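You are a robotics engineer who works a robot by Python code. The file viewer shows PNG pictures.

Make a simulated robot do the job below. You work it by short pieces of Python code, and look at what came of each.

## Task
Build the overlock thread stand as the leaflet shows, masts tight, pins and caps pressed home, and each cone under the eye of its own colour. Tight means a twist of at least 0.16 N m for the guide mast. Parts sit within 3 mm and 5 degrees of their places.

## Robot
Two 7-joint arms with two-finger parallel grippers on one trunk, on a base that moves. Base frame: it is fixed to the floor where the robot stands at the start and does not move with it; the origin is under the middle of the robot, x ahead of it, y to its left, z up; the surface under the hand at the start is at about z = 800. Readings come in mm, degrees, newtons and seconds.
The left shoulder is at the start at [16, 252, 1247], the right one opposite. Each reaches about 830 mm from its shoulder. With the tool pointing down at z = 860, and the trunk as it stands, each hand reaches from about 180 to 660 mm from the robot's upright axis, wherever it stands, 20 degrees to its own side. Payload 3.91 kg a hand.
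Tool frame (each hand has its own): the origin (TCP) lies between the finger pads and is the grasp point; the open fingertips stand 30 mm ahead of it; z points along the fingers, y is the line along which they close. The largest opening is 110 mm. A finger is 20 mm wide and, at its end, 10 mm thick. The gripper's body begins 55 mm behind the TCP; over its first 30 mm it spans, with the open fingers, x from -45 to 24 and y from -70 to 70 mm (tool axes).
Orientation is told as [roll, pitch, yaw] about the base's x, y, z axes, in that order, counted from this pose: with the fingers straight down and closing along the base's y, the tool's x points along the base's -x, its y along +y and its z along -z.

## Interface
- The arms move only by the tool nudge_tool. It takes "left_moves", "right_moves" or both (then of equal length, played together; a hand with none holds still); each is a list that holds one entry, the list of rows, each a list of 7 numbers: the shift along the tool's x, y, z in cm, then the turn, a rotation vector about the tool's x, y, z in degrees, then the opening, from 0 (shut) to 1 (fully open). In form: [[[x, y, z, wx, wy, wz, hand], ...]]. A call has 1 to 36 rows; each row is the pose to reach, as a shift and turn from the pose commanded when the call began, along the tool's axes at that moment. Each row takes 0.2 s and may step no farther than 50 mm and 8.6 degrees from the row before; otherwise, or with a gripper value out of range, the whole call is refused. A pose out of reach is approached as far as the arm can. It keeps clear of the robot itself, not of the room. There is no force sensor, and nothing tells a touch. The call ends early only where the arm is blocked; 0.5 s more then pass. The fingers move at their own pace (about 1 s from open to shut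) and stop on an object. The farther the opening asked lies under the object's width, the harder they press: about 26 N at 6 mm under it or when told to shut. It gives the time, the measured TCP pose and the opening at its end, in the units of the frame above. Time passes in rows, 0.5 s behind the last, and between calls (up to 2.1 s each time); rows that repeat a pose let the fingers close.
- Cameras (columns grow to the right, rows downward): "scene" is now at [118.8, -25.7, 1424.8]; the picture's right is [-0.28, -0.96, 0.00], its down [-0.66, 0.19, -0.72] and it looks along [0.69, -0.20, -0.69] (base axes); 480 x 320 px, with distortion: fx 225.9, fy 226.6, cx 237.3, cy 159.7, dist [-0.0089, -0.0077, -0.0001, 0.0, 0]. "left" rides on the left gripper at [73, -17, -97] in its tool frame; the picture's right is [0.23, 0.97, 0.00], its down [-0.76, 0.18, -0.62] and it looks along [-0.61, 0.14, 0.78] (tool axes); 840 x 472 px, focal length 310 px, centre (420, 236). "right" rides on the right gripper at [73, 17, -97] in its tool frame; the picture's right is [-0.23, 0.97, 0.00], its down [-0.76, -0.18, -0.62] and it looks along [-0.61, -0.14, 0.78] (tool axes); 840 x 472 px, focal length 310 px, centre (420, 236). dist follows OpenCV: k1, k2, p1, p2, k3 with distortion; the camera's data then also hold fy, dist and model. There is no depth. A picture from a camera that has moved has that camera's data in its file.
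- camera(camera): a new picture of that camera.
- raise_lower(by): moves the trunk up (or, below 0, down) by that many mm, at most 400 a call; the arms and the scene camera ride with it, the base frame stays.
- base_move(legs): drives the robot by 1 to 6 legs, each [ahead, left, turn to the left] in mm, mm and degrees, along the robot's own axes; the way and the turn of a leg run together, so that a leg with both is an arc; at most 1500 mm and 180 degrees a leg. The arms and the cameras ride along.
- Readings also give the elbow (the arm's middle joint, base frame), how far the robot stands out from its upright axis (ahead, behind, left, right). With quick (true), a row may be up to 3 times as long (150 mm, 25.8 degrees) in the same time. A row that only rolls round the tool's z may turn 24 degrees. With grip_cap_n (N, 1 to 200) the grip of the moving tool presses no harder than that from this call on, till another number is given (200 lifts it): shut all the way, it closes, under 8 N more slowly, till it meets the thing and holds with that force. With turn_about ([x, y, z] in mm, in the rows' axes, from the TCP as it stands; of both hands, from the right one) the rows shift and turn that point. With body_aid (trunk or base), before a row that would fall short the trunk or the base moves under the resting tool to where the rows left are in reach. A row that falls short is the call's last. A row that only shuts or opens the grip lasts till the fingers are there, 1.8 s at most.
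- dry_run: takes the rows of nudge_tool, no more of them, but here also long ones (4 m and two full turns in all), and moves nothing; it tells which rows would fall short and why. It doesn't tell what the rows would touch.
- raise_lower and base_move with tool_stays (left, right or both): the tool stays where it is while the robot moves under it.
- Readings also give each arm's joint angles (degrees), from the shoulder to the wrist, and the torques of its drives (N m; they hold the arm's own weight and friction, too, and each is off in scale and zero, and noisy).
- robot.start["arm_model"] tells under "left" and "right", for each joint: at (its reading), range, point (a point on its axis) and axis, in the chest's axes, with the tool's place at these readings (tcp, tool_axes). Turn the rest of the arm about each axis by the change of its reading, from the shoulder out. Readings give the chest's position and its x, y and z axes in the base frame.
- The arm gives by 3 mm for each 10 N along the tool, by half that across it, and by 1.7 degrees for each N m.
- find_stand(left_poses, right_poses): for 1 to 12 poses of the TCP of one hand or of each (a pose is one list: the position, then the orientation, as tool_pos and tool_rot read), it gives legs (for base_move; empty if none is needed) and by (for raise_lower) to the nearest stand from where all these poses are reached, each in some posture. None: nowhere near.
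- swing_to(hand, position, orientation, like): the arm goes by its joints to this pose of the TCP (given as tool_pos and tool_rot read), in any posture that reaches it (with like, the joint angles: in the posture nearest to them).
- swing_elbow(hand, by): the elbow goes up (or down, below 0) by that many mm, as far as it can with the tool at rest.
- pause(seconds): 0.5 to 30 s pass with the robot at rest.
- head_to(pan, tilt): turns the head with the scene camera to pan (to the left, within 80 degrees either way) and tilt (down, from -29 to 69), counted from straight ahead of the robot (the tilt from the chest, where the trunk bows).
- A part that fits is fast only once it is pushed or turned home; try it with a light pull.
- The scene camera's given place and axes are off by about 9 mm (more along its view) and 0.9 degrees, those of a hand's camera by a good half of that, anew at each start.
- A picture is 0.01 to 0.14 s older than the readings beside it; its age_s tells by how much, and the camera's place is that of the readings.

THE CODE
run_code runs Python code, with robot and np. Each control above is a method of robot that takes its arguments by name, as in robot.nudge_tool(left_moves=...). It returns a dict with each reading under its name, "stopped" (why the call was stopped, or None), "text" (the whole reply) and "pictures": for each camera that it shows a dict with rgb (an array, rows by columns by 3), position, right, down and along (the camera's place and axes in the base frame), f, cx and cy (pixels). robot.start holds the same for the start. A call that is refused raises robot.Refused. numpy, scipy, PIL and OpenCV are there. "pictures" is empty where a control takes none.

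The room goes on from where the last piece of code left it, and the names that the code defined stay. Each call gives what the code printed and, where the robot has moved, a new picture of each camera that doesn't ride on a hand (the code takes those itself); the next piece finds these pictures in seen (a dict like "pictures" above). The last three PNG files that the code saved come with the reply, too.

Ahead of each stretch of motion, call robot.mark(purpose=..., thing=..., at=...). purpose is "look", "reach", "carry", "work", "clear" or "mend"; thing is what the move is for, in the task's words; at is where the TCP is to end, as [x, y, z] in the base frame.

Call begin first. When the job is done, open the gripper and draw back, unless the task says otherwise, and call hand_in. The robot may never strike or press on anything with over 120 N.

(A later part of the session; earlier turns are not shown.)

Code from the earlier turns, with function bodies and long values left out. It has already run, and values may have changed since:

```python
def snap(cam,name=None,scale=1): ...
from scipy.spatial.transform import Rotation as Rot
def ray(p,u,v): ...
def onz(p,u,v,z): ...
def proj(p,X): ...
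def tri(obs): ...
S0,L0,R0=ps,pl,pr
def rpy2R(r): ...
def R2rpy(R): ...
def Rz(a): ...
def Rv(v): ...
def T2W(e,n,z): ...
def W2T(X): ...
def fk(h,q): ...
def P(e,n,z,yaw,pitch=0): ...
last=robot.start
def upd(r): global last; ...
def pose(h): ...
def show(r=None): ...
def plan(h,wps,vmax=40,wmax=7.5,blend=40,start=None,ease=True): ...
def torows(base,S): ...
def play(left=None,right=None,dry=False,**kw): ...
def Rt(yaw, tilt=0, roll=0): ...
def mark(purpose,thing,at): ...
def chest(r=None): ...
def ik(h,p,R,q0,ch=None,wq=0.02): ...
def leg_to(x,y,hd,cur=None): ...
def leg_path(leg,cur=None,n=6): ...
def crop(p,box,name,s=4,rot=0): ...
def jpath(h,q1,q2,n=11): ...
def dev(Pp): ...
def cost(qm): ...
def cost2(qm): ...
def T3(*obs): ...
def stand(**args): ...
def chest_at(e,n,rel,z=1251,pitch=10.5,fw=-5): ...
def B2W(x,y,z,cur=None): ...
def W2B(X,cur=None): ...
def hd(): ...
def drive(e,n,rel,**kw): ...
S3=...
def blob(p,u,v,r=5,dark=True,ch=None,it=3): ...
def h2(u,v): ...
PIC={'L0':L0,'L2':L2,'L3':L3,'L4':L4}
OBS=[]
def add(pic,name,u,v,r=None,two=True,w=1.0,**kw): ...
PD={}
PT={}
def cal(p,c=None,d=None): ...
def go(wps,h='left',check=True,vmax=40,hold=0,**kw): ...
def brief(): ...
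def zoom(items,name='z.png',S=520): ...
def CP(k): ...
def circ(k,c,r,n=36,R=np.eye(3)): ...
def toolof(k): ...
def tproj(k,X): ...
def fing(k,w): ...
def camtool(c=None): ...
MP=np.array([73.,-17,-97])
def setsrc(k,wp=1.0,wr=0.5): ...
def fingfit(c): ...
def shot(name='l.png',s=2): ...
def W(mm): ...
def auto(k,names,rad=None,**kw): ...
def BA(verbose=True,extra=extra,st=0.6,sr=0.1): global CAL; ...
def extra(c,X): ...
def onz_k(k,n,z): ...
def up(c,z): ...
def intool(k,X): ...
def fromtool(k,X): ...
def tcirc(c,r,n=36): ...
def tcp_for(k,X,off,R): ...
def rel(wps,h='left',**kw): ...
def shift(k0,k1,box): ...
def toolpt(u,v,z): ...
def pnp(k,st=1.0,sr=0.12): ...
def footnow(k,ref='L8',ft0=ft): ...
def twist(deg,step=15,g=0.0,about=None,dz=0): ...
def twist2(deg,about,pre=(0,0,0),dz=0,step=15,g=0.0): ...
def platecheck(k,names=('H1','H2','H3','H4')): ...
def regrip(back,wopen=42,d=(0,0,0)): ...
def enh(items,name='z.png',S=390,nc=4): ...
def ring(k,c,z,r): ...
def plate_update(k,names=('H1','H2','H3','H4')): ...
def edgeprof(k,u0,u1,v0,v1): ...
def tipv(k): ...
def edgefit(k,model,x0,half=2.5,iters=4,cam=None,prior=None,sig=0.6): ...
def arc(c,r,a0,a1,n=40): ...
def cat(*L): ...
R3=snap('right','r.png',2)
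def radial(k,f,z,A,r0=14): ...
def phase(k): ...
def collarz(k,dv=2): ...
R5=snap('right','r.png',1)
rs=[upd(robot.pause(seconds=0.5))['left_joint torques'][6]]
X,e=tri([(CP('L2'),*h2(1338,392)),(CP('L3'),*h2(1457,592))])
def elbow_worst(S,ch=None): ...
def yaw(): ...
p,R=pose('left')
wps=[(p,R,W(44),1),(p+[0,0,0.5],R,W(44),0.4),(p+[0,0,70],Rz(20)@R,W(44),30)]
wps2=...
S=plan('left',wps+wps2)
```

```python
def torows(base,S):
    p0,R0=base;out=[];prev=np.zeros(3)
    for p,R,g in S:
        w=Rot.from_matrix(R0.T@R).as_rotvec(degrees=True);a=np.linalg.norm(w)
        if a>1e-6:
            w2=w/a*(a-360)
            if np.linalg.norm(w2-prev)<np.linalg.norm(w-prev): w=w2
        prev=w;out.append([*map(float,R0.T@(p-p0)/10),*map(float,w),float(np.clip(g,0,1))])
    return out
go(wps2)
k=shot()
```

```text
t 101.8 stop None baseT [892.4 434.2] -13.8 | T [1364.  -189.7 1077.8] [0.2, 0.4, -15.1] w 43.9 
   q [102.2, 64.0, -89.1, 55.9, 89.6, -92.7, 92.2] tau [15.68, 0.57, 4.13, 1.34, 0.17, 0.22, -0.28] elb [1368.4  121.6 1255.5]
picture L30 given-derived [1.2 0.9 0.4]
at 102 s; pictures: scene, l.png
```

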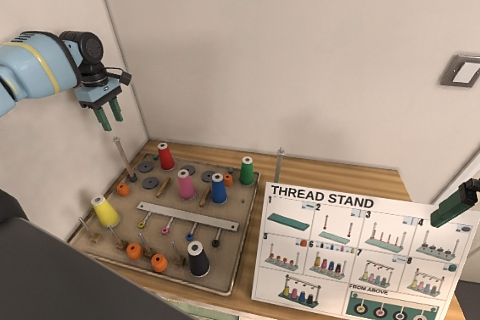

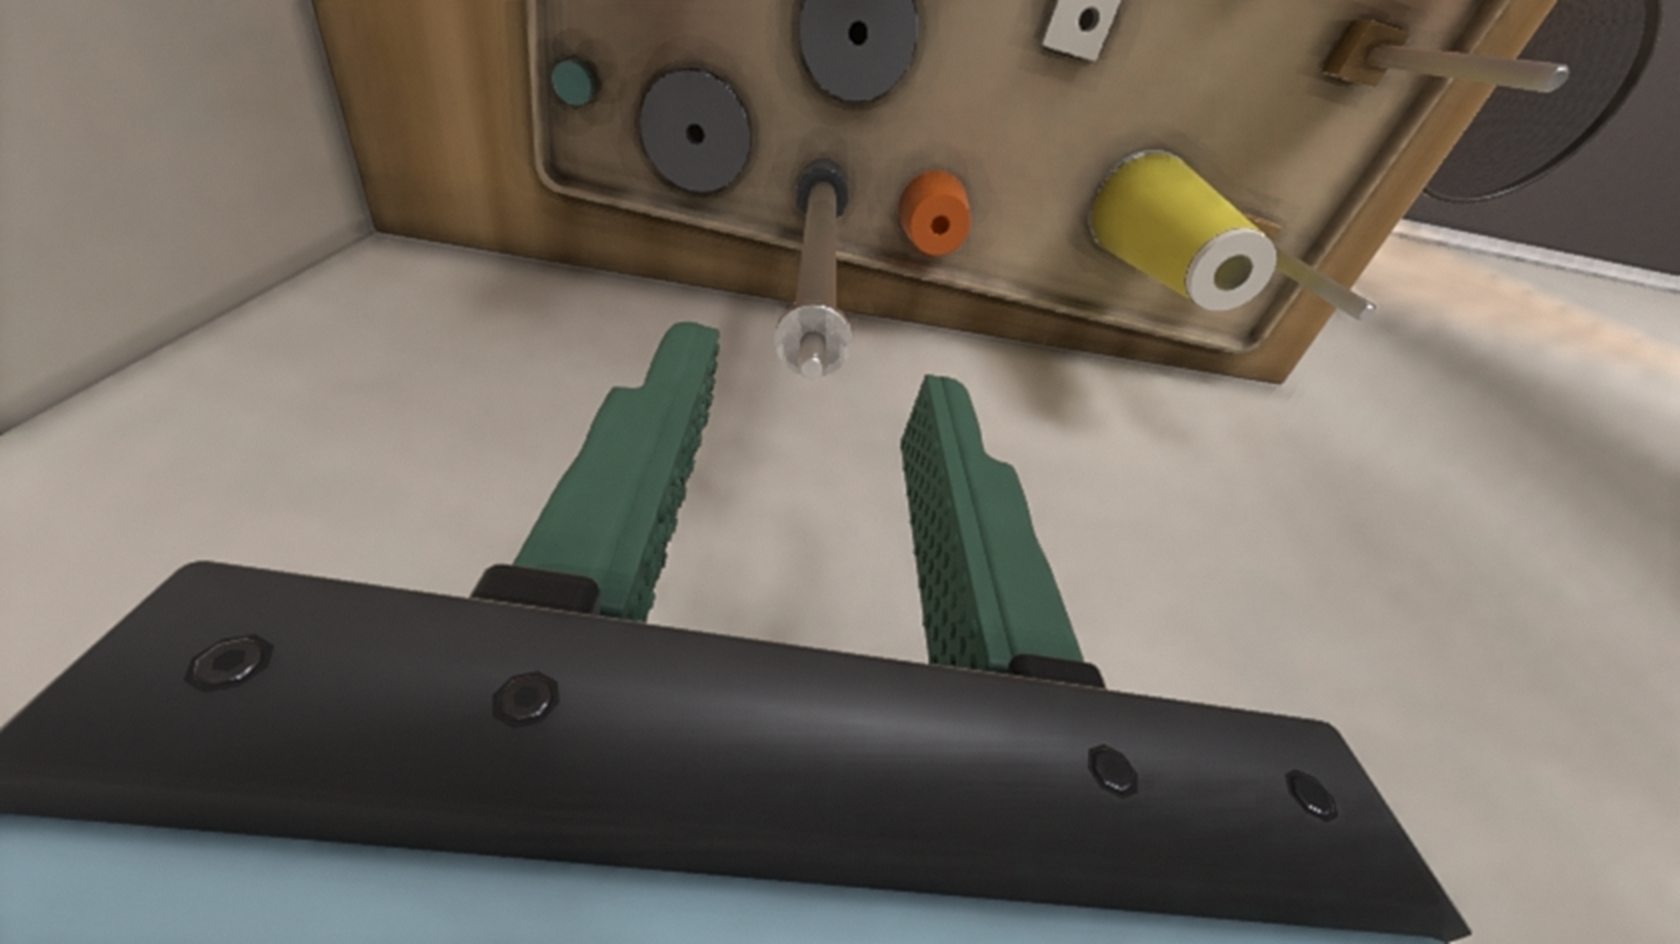

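```python
auto(k,['d1','d2','barL','yellow']);add(k,'hC',940,224,8);pnp(k)
PT['hC']=onz(CP(k),*[o for o in OBS if o[:2]==(k,'hC')][0][2:4],839);PT['cap2']=onz(CP(k),*h2(573,82),821);print(W2T(PT['hC']),W2T(PT['cap2']))
c0=onz(CP(k),*h2(813,342),995.6)
x,E,M=edgefit(k,lambda x:arc([x[0],x[1],995.6],12,0,350,60),c0[:2]);m1=np.r_[x,995.6];print(W2T(m1))
zoom([(k,407,172,28,[E,M]),(k,411,95,22,[circ(k,up(m1,807),14),circ(k,up(m1,829),14)])])
```

```text
pnp L30 [-0.4, 0.49, 0.63, 0.0, 0.01, 0.02] maxres 0.31
[1379.8 -126.7  839. ] [1349.3 -314.9  821. ]
[1378.9 -188.8  995.6]
at 102 s; pictures: z.png
```

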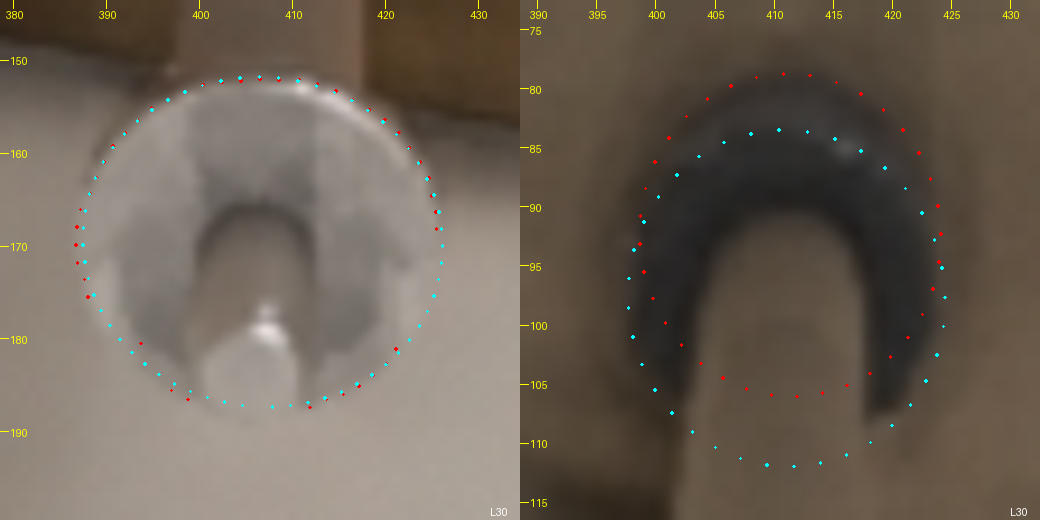

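```python
R=Rt(-15);c=tcp_for(k,up(m1,991),np.zeros(3),R)
S=plan('left',[(c+[0,0,45],R,W(44)),(c,R,W(40),25)]);S+=[S[-1],(c,R,0.0)]
play(left=S);brief()
k=shot(s=1);auto(k,['d2','yellow','hC']);pnp(k)
f=footnow(k);print(f,intool(k,m1),collarz(k,0),phase(k))
```

```text
t 103.7 stop None baseT [892.4 434.2] -13.8 | T [1380.3 -186.5  991.1] [0.1, -0.3, -15.0] w 23.1 
   q [91.4, 63.4, -88.4, 52.3, 90.6, -82.5, 89.1] tau [15.58, 2.79, 3.9, 0.68, 0.25, 0.07, -0.26] elb [1363.3  117.7 1221.4]
picture L31 given-derived [ 1.9 -0.6  1.4]
pnp L31 [-0.16, -0.6, 1.08, -0.04, 0.05, -0.04] maxres 0.18
[  2.7  -1.9 183.9] [ 1.2 -1.7 -3.4] (array([406. , 236.8]), np.float64(996.4)) (0.17, -5.6)
at 104 s; pictures: scene, l.png
```

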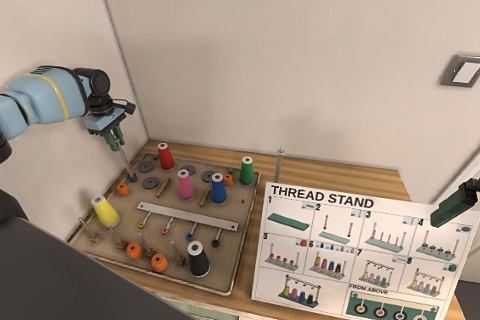

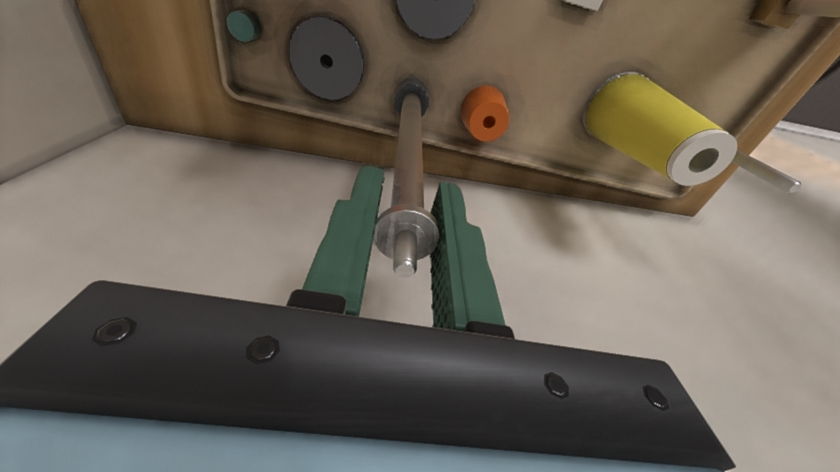

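```python
def sweep(e,n,rl,bp,nn=8):
    g=T2W(e,n,0);lg=leg_to(g[0],g[1],-101.3+rl)
    return np.array([W2T(B2W(bp[0],bp[1],0,c))[:2] for c in leg_path(lg,None,nn)])
print(sweep(840,432,-60,(465,335)))
p,R=pose('left')
wps=[(p+[0,0,25],R,0,15),(p+[-15,0,125],R,0,35),(T2W(1230,-140,1130),Rt(-12),0,35),(B2W(465,335,1130),Rt(-8),0,35)]
print(elbow_worst(plan('left',wps)))
mark('carry','guide mast',T2W(547,-198,1008))
go(wps)
```

```text
[[1106.8  -97.3]
 [1037.2 -121.3]
 [ 965.3 -137.2]
 [ 892.  -144.7]
 [ 818.3 -143.7]
 [ 745.3 -134.3]
 [ 673.8 -116.5]
 [ 604.8  -90.6]]
1378
t 107.0 stop None baseT [892.4 434.2] -13.8 | T [1108.1  -98.2 1130.3] [0.0, 0.2, -8.0] w 22.9 
   q [107.3, 58.1, -87.3, 99.1, 95.1, -97.8, 148.8] tau [15.82, 0.12, 6.19, 0.12, 0.25, 0.28, -0.21] elb [1342.7  100.1 1276.6]
at 107 s; pictures: scene
```

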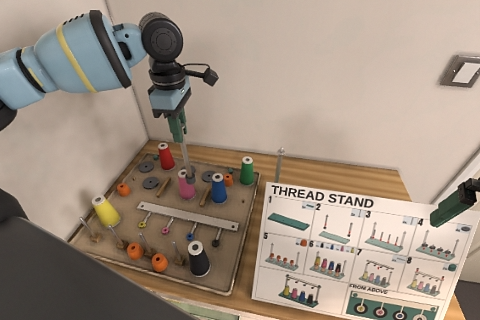

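```python
drive(840,432,-58);brief()
k=shot()
```

```text
t 109.5 stop None baseT [840.  430.5] -58.8 | T [ 619.1  -97.7 1131.1] [-0.1, 0.2, -52.9] w 22.9 
   q [107.2, 58.2, -87.3, 99.1, 95.1, -97.8, 148.8] tau [16.0, 0.46, 6.43, 0.2, 0.27, 0.24, -0.3] elb [ 921.6 -124.4 1277.8]
picture L32 given-derived [ 1.7 -0.8 -1.2]
at 110 s; pictures: scene, l.png
```

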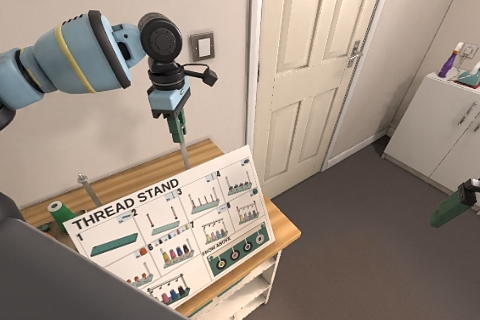

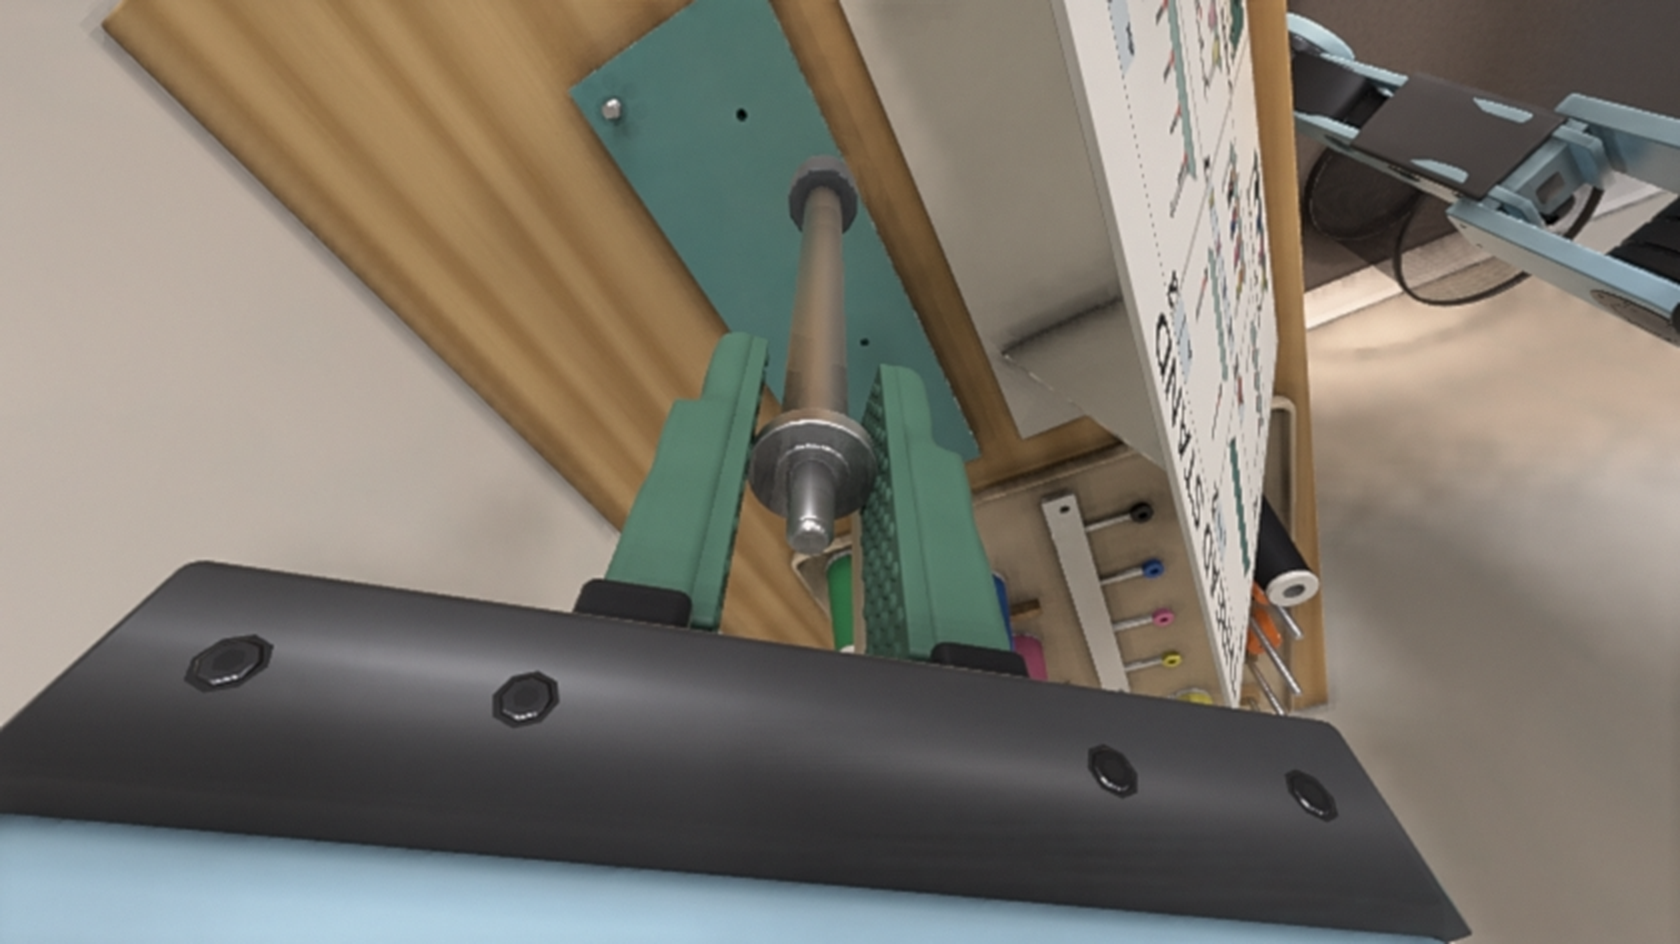

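```python
auto(k,['barR','eyeY','eyeP','black']);add(k,'H4',741,115,5);add(k,'H2',865,342,4);platecheck(k);plate_update(k)
f=footnow(k);print(f,collarz(k,-4),phase(k))
cH=toolpt(*collarz(k,-4)[0],-4.4);print('collar in tool',cH)
zoom([(k,305,54,12,[circ(k,PT['sR'],4),circ(k,PT['sR']+[0,0,12],4)]),(k,412,101,25,[tcirc(f,14),tcirc(f-[0,0,22],7.5)])])
```

```text
pnp L32 [-0.06, -0.18, -0.23, 0.01, 0.03, 0.02] maxres 0.18
H4 [-0.  -0.7  0. ]
H2 [ 0.4 -1.5  0. ]
plate moved [-0.  -1.1] -0.28 sL [ 859.  -202.3  819.6] sR [ 546.7 -198.   819.7]
[  2.7  -1.9 183.9] (array([406.3, 238.6]), np.float64(1139.1)) (0.21, -5.2)
collar in tool [ 0.7  0.4 -4.4]
at 110 s; pictures: z.png
```

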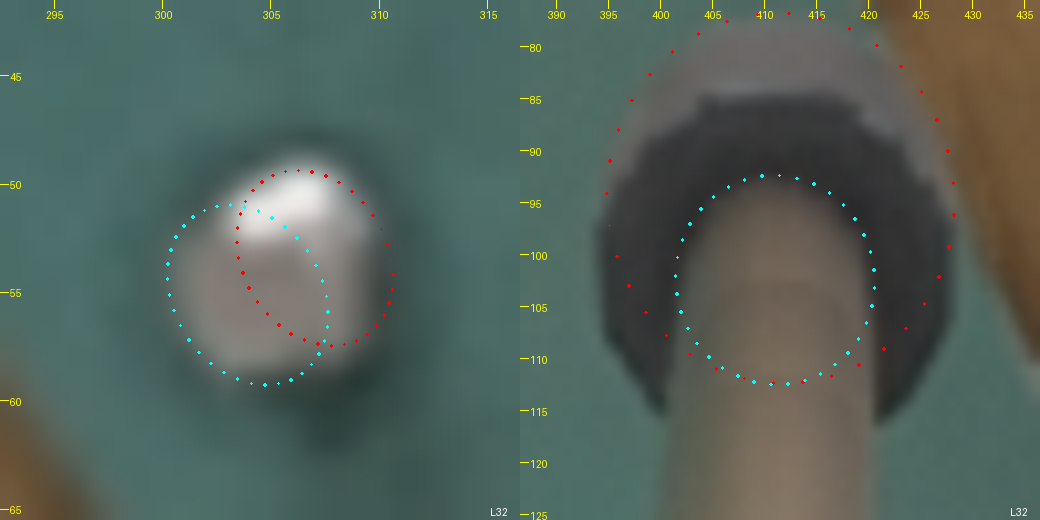

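```python
f2=np.array([2.5,-1.9,183.9]);R=Rt(-20)
b=tcp_for(k,up(PT['sR'],838),f2,R)
go([(b+[0,0,45],R,0,35),(b+[0,0,15],R,0,20),(b,R,0,10)],hold=1)
k=shot()
```

```text
t 111.8 stop None baseT [839.9 430.7] -58.8 | T [ 547.9 -197.8 1020.6] [-0.1, 0.0, -20.4] w 22.9 
   q [97.0, 44.0, -91.1, 63.3, 89.4, -85.9, 159.4] tau [20.19, 0.69, 5.36, 0.85, 0.08, 0.24, -0.26] elb [ 841.3 -104.  1233.4]
picture L33 given-derived [1.4 0.  1. ]
at 112 s; pictures: scene, l.png
```

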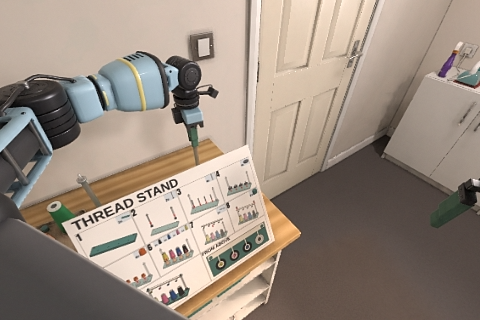

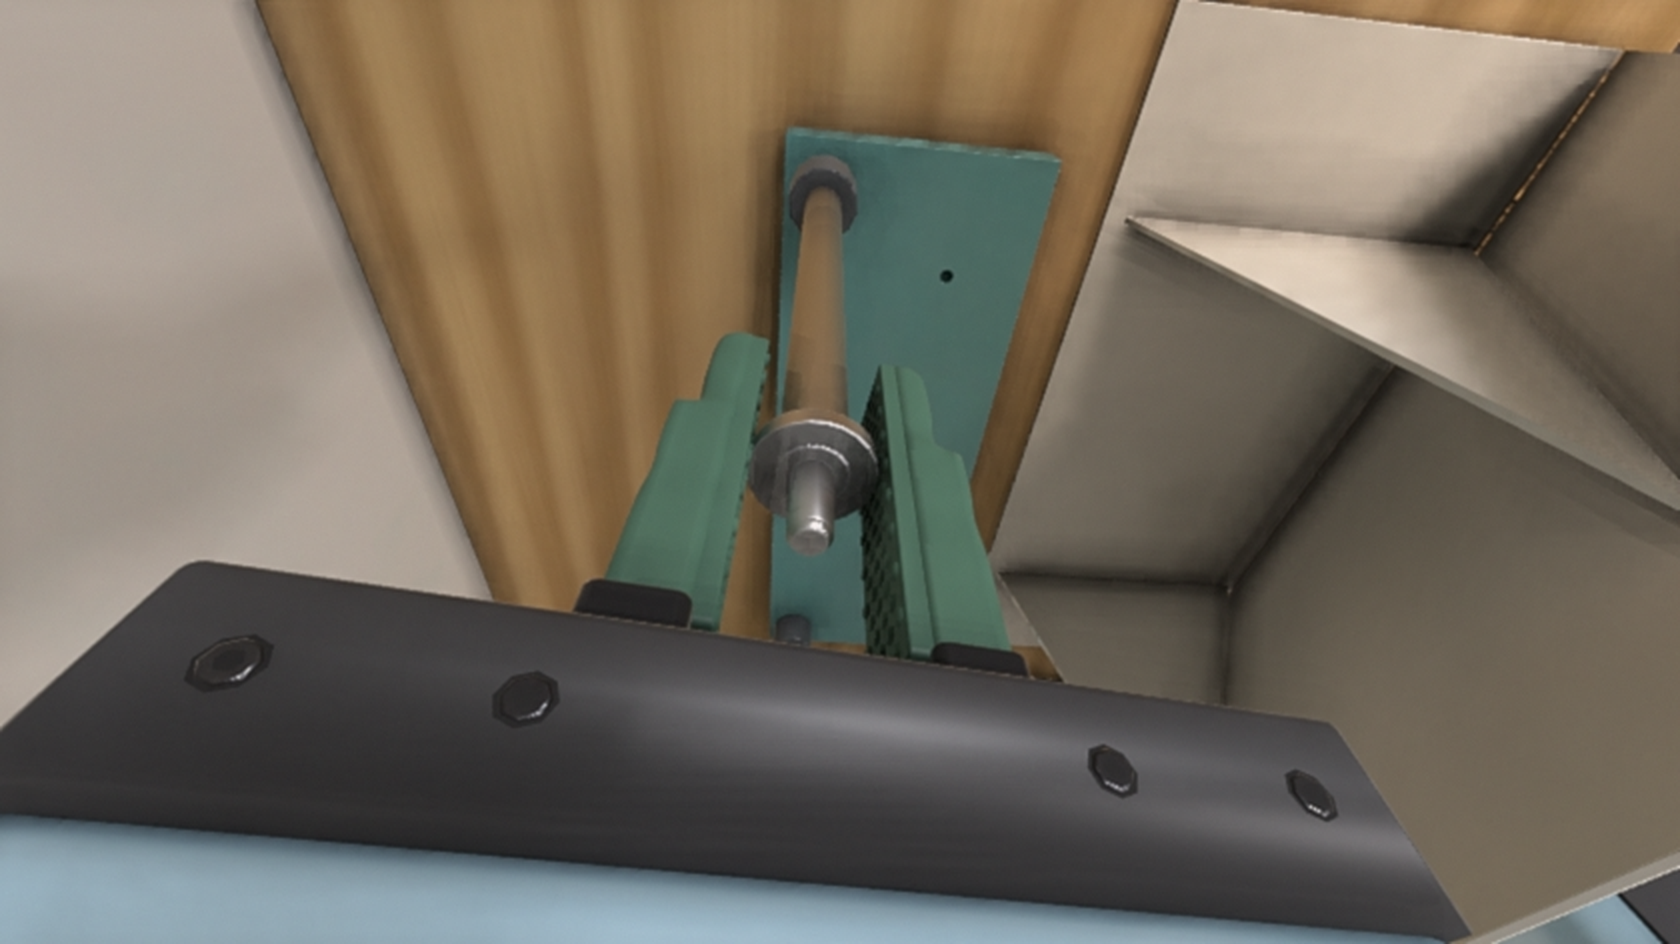

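```python
auto(k,['H4']);pnp(k,st=1.2)
f=footnow(k)-[0.2,0,0];F=fromtool(k,f);d=W2T(PT['sR']-F);print(f,W2T(F),d)
rel([((d[0],d[1],-1.5),0,1.5),((d[0],d[1],827-F[2]),0,3)])
k=shot(s=1);auto(k,['H4']);pnp(k,st=1.2);f=footnow(k)-[0.2,0,0];print(f,W2T(fromtool(k,f)),W2T(PT['sR']))
```

```text
pnp L33 [0.28, 0.85, 0.22, 0.04, -0.02, 0.01] maxres 0.04
[  2.7  -1.9 183.9] [ 545.  -198.5  836.9] [  1.7   0.5 -17.2]
t 113.2 stop None baseT [839.9 430.7] -58.8 | T [ 549.3 -194.3 1017.3] [-0.2, 0.1, -20.2] w 22.9 
   q [96.2, 44.6, -90.9, 64.4, 89.0, -85.3, 159.9] tau [14.32, 2.36, 2.83, 0.79, 0.14, 0.39, -0.22] elb [ 844.2 -109.3 1231.3]
picture L34 given-derived [ 2.  -1.3 -0.4]
pnp L34 [0.33, -0.35, 0.09, -0.02, -0.02, -0.01] maxres 0.01
[  2.1  -1.9 183.9] [ 547.  -196.8  833.5] [ 546.7 -198.   819.7]
at 113 s; pictures: scene, l.png
```

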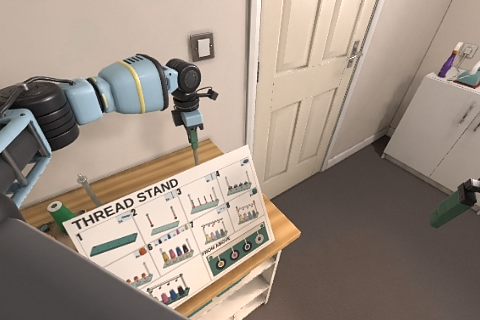

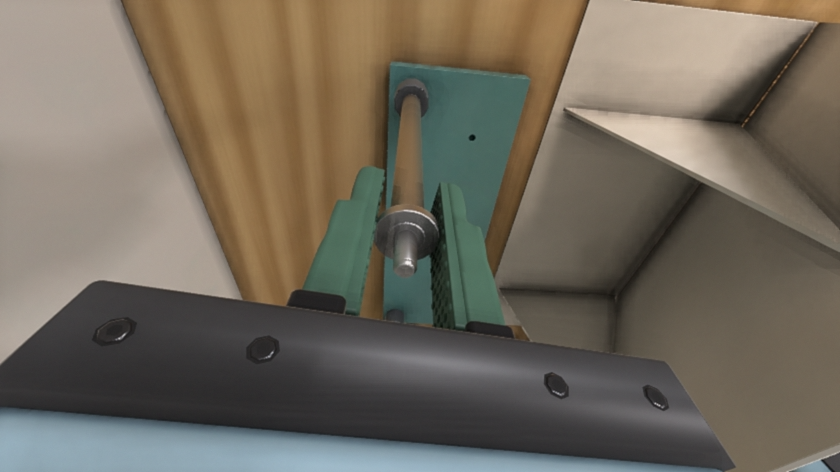

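```python
mark('mend','guide mast',T2W(548,-197,1010))
rel([((0,0,7.5),0,5),((-0.3,-1.2,8),0,1),((-0.3,-1.2,0),0,2.5)])
k=shot(s=1);auto(k,['H4']);pnp(k,st=1.2);f=footnow(k)-[0.2,0,0];print(f,W2T(fromtool(k,f)),W2T(PT['sR']))
```

```text
t 115.1 stop None baseT [839.9 430.7] -58.8 | T [ 550.6 -197.7 1012.5] [0.0, 0.0, -20.4] w 22.9 
   q [95.8, 44.4, -90.6, 63.8, 88.8, -85.3, 159.5] tau [20.48, 0.96, 5.16, 1.02, 0.14, 0.15, -0.25] elb [ 844.9 -105.  1229.1]
picture L35 given-derived [ 0.7 -0.8  1. ]
pnp L35 [0.04, 0.64, 0.1, 0.03, -0.0, 0.01] maxres 0.03
[  2.9  -1.8 183.9] [ 547.3 -198.3  828.7] [ 546.7 -198.   819.7]
at 115 s; pictures: scene, l.png
```

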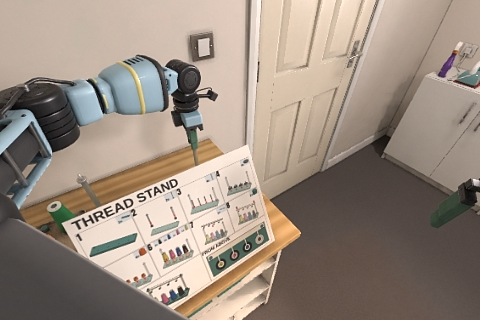

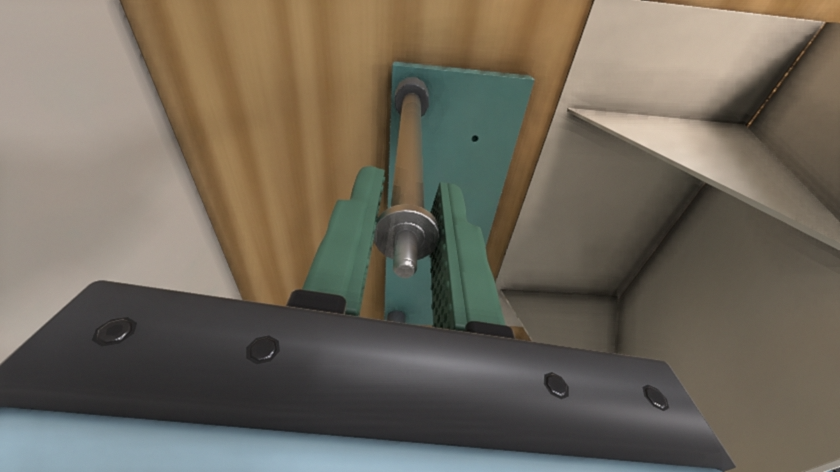

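```python
mark('work','guide mast',T2W(547,-198,1005))
rel([((0,0,-4),0,4),((-2.7,-1.0,-7),0,2)])
twist2(322,[0.7,0.2,0],step=20)
k=shot(s=1);print(footnow(k),phase(k))
```

```text
t 116.2 stop None baseT [839.9 430.7] -58.8 | T [ 548.5 -197.8 1008.7] [0.0, 0.2, -20.1] w 22.9 
   q [95.3, 43.7, -90.4, 62.3, 88.7, -85.0, 158.8] tau [15.84, -0.29, 3.16, 2.06, 0.55, 0.29, -0.24] elb [ 840.5 -105.2 1228.9]
t 120.2 stop None baseT [839.9 430.6] -58.8 | T [ 547.4 -197.6 1008. ] [0.1, -0.1, 18.2] w 22.9 
   q [95.7, 43.7, -91.5, 62.4, 89.4, -84.5, -162.6] tau [17.46, 0.38, 3.78, 1.82, 0.52, 0.84, -0.29] elb [ 841.9 -103.5 1228.8]
picture L36 given-derived [ 1.6 -1.5  0.4]
[  2.1  -0.4 183.9] (0.18, 0.6)
at 120 s; pictures: scene, l.png
```

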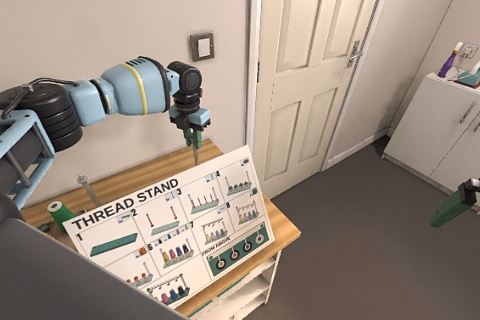

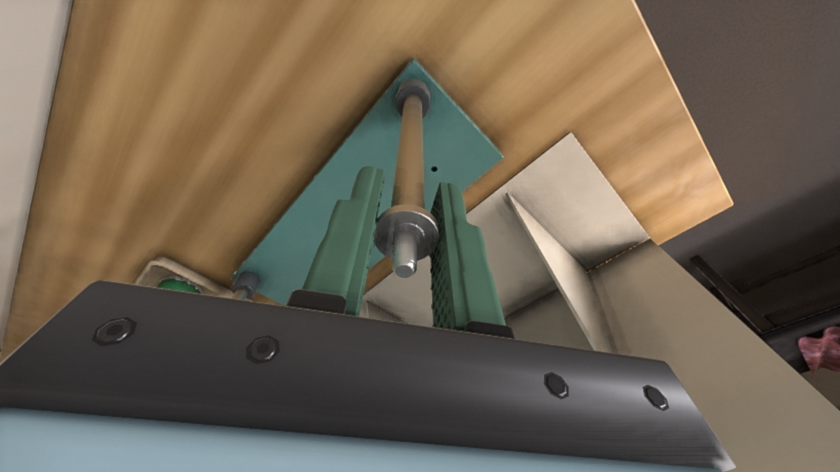

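```python
tot=322;dx=1.2
for i in range(3):
    regrip(322,d=(dx,0,0 if i==0 else -0.3))
    k=shot(s=1);f=footnow(k);print(f,phase(k));ax=float(np.clip(f[0]*0.7,-2.5,2.5))
    twist2(322,[ax,0,0],dz=1.3,step=22);tot+=322
    k=shot(s=1);f=footnow(k);print(tot,f,phase(k));dx=float(np.clip(f[0]*0.7,-2,2))
    if last['left_joint torques'][6]<-0.42: break
```

```text
t 124.8 stop None baseT [839.9 430.6] -58.8 | T [ 546.4 -198.7 1005. ] [0.1, 0.1, -20.0] w 22.9 
   q [95.2, 43.3, -91.0, 61.8, 89.0, -84.3, 159.1] tau [20.45, 1.59, 4.66, 1.15, 0.2, 0.12, -0.26] elb [ 838.7 -105.2 1226.5]
picture L37 given-derived [ 1.1 -0.9  0.4]
[ -2.5  -0.4 183.9] (0.14, -6.1)
t 128.4 stop None baseT [839.9 430.7] -58.8 | T [ 546.8 -199.2 1002.5] [0.2, -0.2, 17.8] w 22.9 
   q [95.6, 43.0, -92.0, 61.1, 89.7, -84.0, -163.7] tau [20.77, 1.85, 4.96, -0.49, -0.21, 0.34, -0.25] elb [ 837.5 -104.7 1230.6]
picture L38 given-derived [ 0.3 -0.9  2.2]
644 [ -1.7  -0.2 183.9] (0.12, -3.7)
t 133.3 stop None baseT [839.9 430.6] -58.8 | T [ 547.1 -200.2 1004.3] [0.3, 0.0, -20.0] w 22.9 
   q [95.4, 43.6, -91.2, 62.1, 89.2, -84.3, 159.0] tau [20.81, 2.49, 4.73, 0.7, 0.17, 0.22, -0.22] elb [ 841.  -104.2 1226.6]
picture L39 given-derived [ 1.1  0.7 -0.3]
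[ -0.1  -0.4 183.9] (0.09, 12.1)
t 136.9 stop None baseT [839.9 430.6] -58.8 | T [ 547.8 -198.1 1004.3] [0.0, 0.2, 17.9] w 22.9 
   q [94.5, 43.5, -90.7, 62.0, 88.7, -84.0, -163.2] tau [18.27, 3.0, 3.93, 0.46, -0.14, -0.18, -0.22] elb [ 841.4 -103.4 1226.4]
picture L40 given-derived [ 1.1 -1.6 -1.7]
966 [ -0.8  -0.  183.9] (0.05, 12.5)
t 141.6 stop None baseT [839.9 430.6] -58.8 | T [ 548.5 -197.5 1003.9] [0.2, 0.0, -19.7] w 22.9 
   q [94.7, 43.7, -90.2, 62.2, 88.6, -84.6, 159.1] tau [20.26, 1.23, 4.39, 0.81, 0.32, 0.05, -0.31] elb [ 842.4 -103.6 1226.4]
picture L41 given-derived [ 0.7 -3.3 -0.1]
[  1.1  -0.8 183.9] (0.11, 6.7)
t 145.2 stop None baseT [839.9 430.6] -58.9 | T [ 548.8 -197.7 1003.1] [0.0, 0.0, 17.7] w 22.9 
   q [94.7, 43.5, -90.9, 62.2, 88.7, -84.2, -163.1] tau [18.15, 1.37, 4.54, 1.15, 0.55, 0.23, -0.32] elb [ 838.1 -104.4 1226.8]
picture L42 given-derived [ 0.9 -0.5 -0.4]
1288 [  1.    0.  183.9] (0.19, 5.4)
at 145 s; pictures: scene, l.png
```

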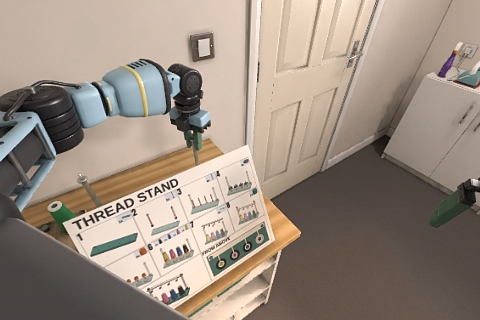

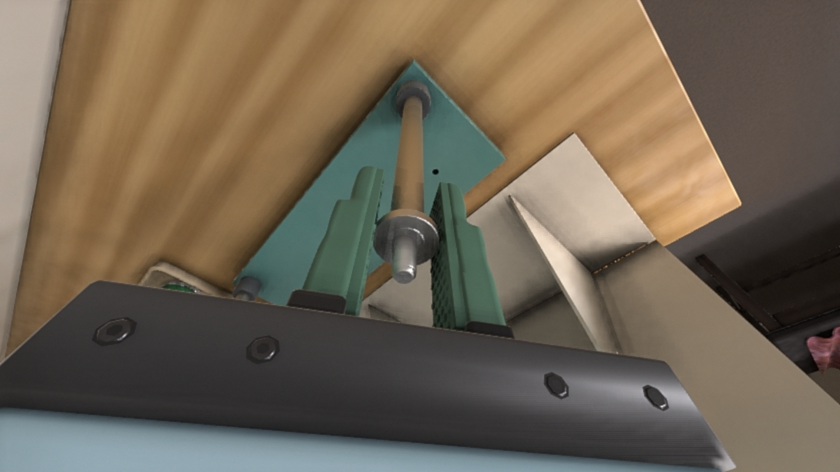

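```python
regrip(250,d=(0.7,0,-0.5))
k=shot(s=1);f=footnow(k);print(f,phase(k));ax=float(np.clip(f[0]*0.7,-2.5,2.5))
twist2(160,[ax,0,0],dz=0.6,step=18);tot+=160;used=160
while used<245 and last['left_joint torques'][6]>-0.52:
    twist2(22,[ax,0,0],step=9);tot+=22;used+=22
k=shot(s=1);print(tot,footnow(k),phase(k))
```

```text
t 149.5 stop None baseT [839.9 430.6] -58.8 | T [ 547.1 -199.8 1001.2] [0.1, 0.0, -91.9] w 22.9 
   q [95.1, 43.3, -91.5, 61.8, 89.1, -83.9, 87.0] tau [20.13, 2.03, 4.87, 0.73, 0.1, 0.23, -0.23] elb [ 842.5 -104.3 1225.7]
picture L43 given-derived [2.  0.3 0.8]
[ -1.2  -0.4 183.9] (0.15, -12.6)
t 151.9 stop None baseT [839.9 430.6] -58.8 | T [ 547.1 -199.6 1001.6] [0.1, -0.2, 108.4] w 22.8 
   q [94.6, 43.6, -90.9, 61.9, 88.9, -83.8, -72.9] tau [19.61, 1.9, 4.22, 0.79, 0.07, -0.22, -0.49] elb [ 840.4 -102.6 1223.2]
t 153.1 stop None baseT [839.8 430.6] -58.9 | T [ 548.3 -199.8 1001.7] [0.0, -0.3, 85.9] w 23.0 
   q [95.4, 43.3, -92.3, 61.4, 89.8, -83.5, -95.5] tau [19.61, 1.2, 4.46, 0.96, 0.1, 0.01, -0.53] elb [ 837.8 -104.6 1224.5]
picture L44 given-derived [ 1.1 -1.   1.3]
1470 [ -1.5   0.3 183.9] (0.02, -13.1)
at 153 s; pictures: scene, l.png
```

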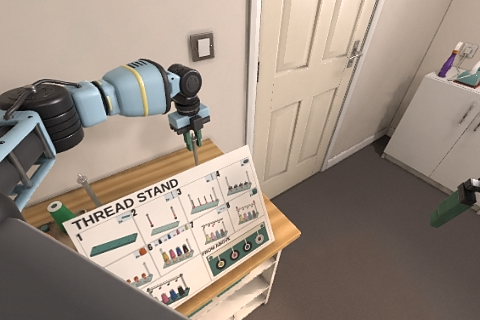

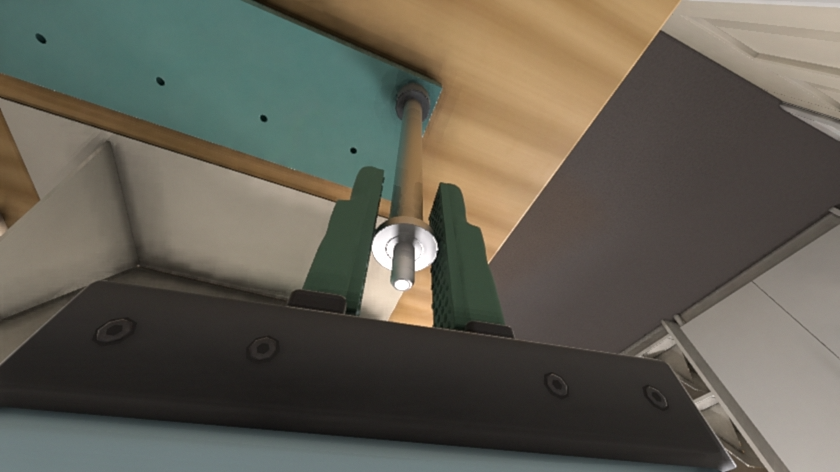

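```python
for n,uv in(('H1',(41,38)),('H2',(160,81)),('H3',(263,118)),('H4',(353,150))): add('L44',n,*uv,4,two=False)
PD['L44']=np.zeros(6);plate_update('L44')
def boxpts(p,t,R,x,y,z,n=14):
    o=[]
    for a in x:
        for b in y: o+= [[a,b,c] for c in np.linspace(*z,n)]
    for a in x:
        for c in z: o+= [[a,b,c] for b in np.linspace(*y,n*2)]
    for b in y:
        for c in z: o+= [[a,b,c] for a in np.linspace(*x,n)]
    return np.array([proj(p,t+R@np.array(q)) for q in o])
def cylpts(p,t,R,r,z): return np.array([proj(p,t+R@[r*np.cos(a),r*np.sin(a),z]) for a in np.linspace(0,6.28,40)])
def hand_ov(p,t,R): return [boxpts(p,t,R,(-45,24),(-70,70),(-85,-55)),cylpts(p,t,R,45,-125),np.array([proj(p,t+R@[x,0,z]) for x,z in((0,0),(0,28),(0,-190))]+[proj(p,t+R@MP)])]
t,R=pose('left');sc=snap('scene','s.png',1)
t3,R3_=PIC['L24']['tool'];t5,R5_=PIC['L28']['tool'];t4,R4_=PIC['L4']['tool'];t2=np.array(robot.start['right_tool_pos'])
zoom([(R3,770,240,75,hand_ov(R3,t3,R3_)),(R5,770,240,75,hand_ov(R5,t5,R5_)),(sc,190,110,50,hand_ov(sc,t,R)),(S3,160,110,60,hand_ov(S3,t4,R4_)),(S0,160,115,60,hand_ov(S0,*PIC['L0']['tool'])),(S0,335,125,45,hand_ov(S0,t2,Rt(0)))])
```

```text
plate moved [ 0.8 -1. ] -0.11 sL [ 859.8 -203.5  819.6] sR [ 547.6 -198.6  819.7]
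at 153 s; pictures: s.png, z.png
```

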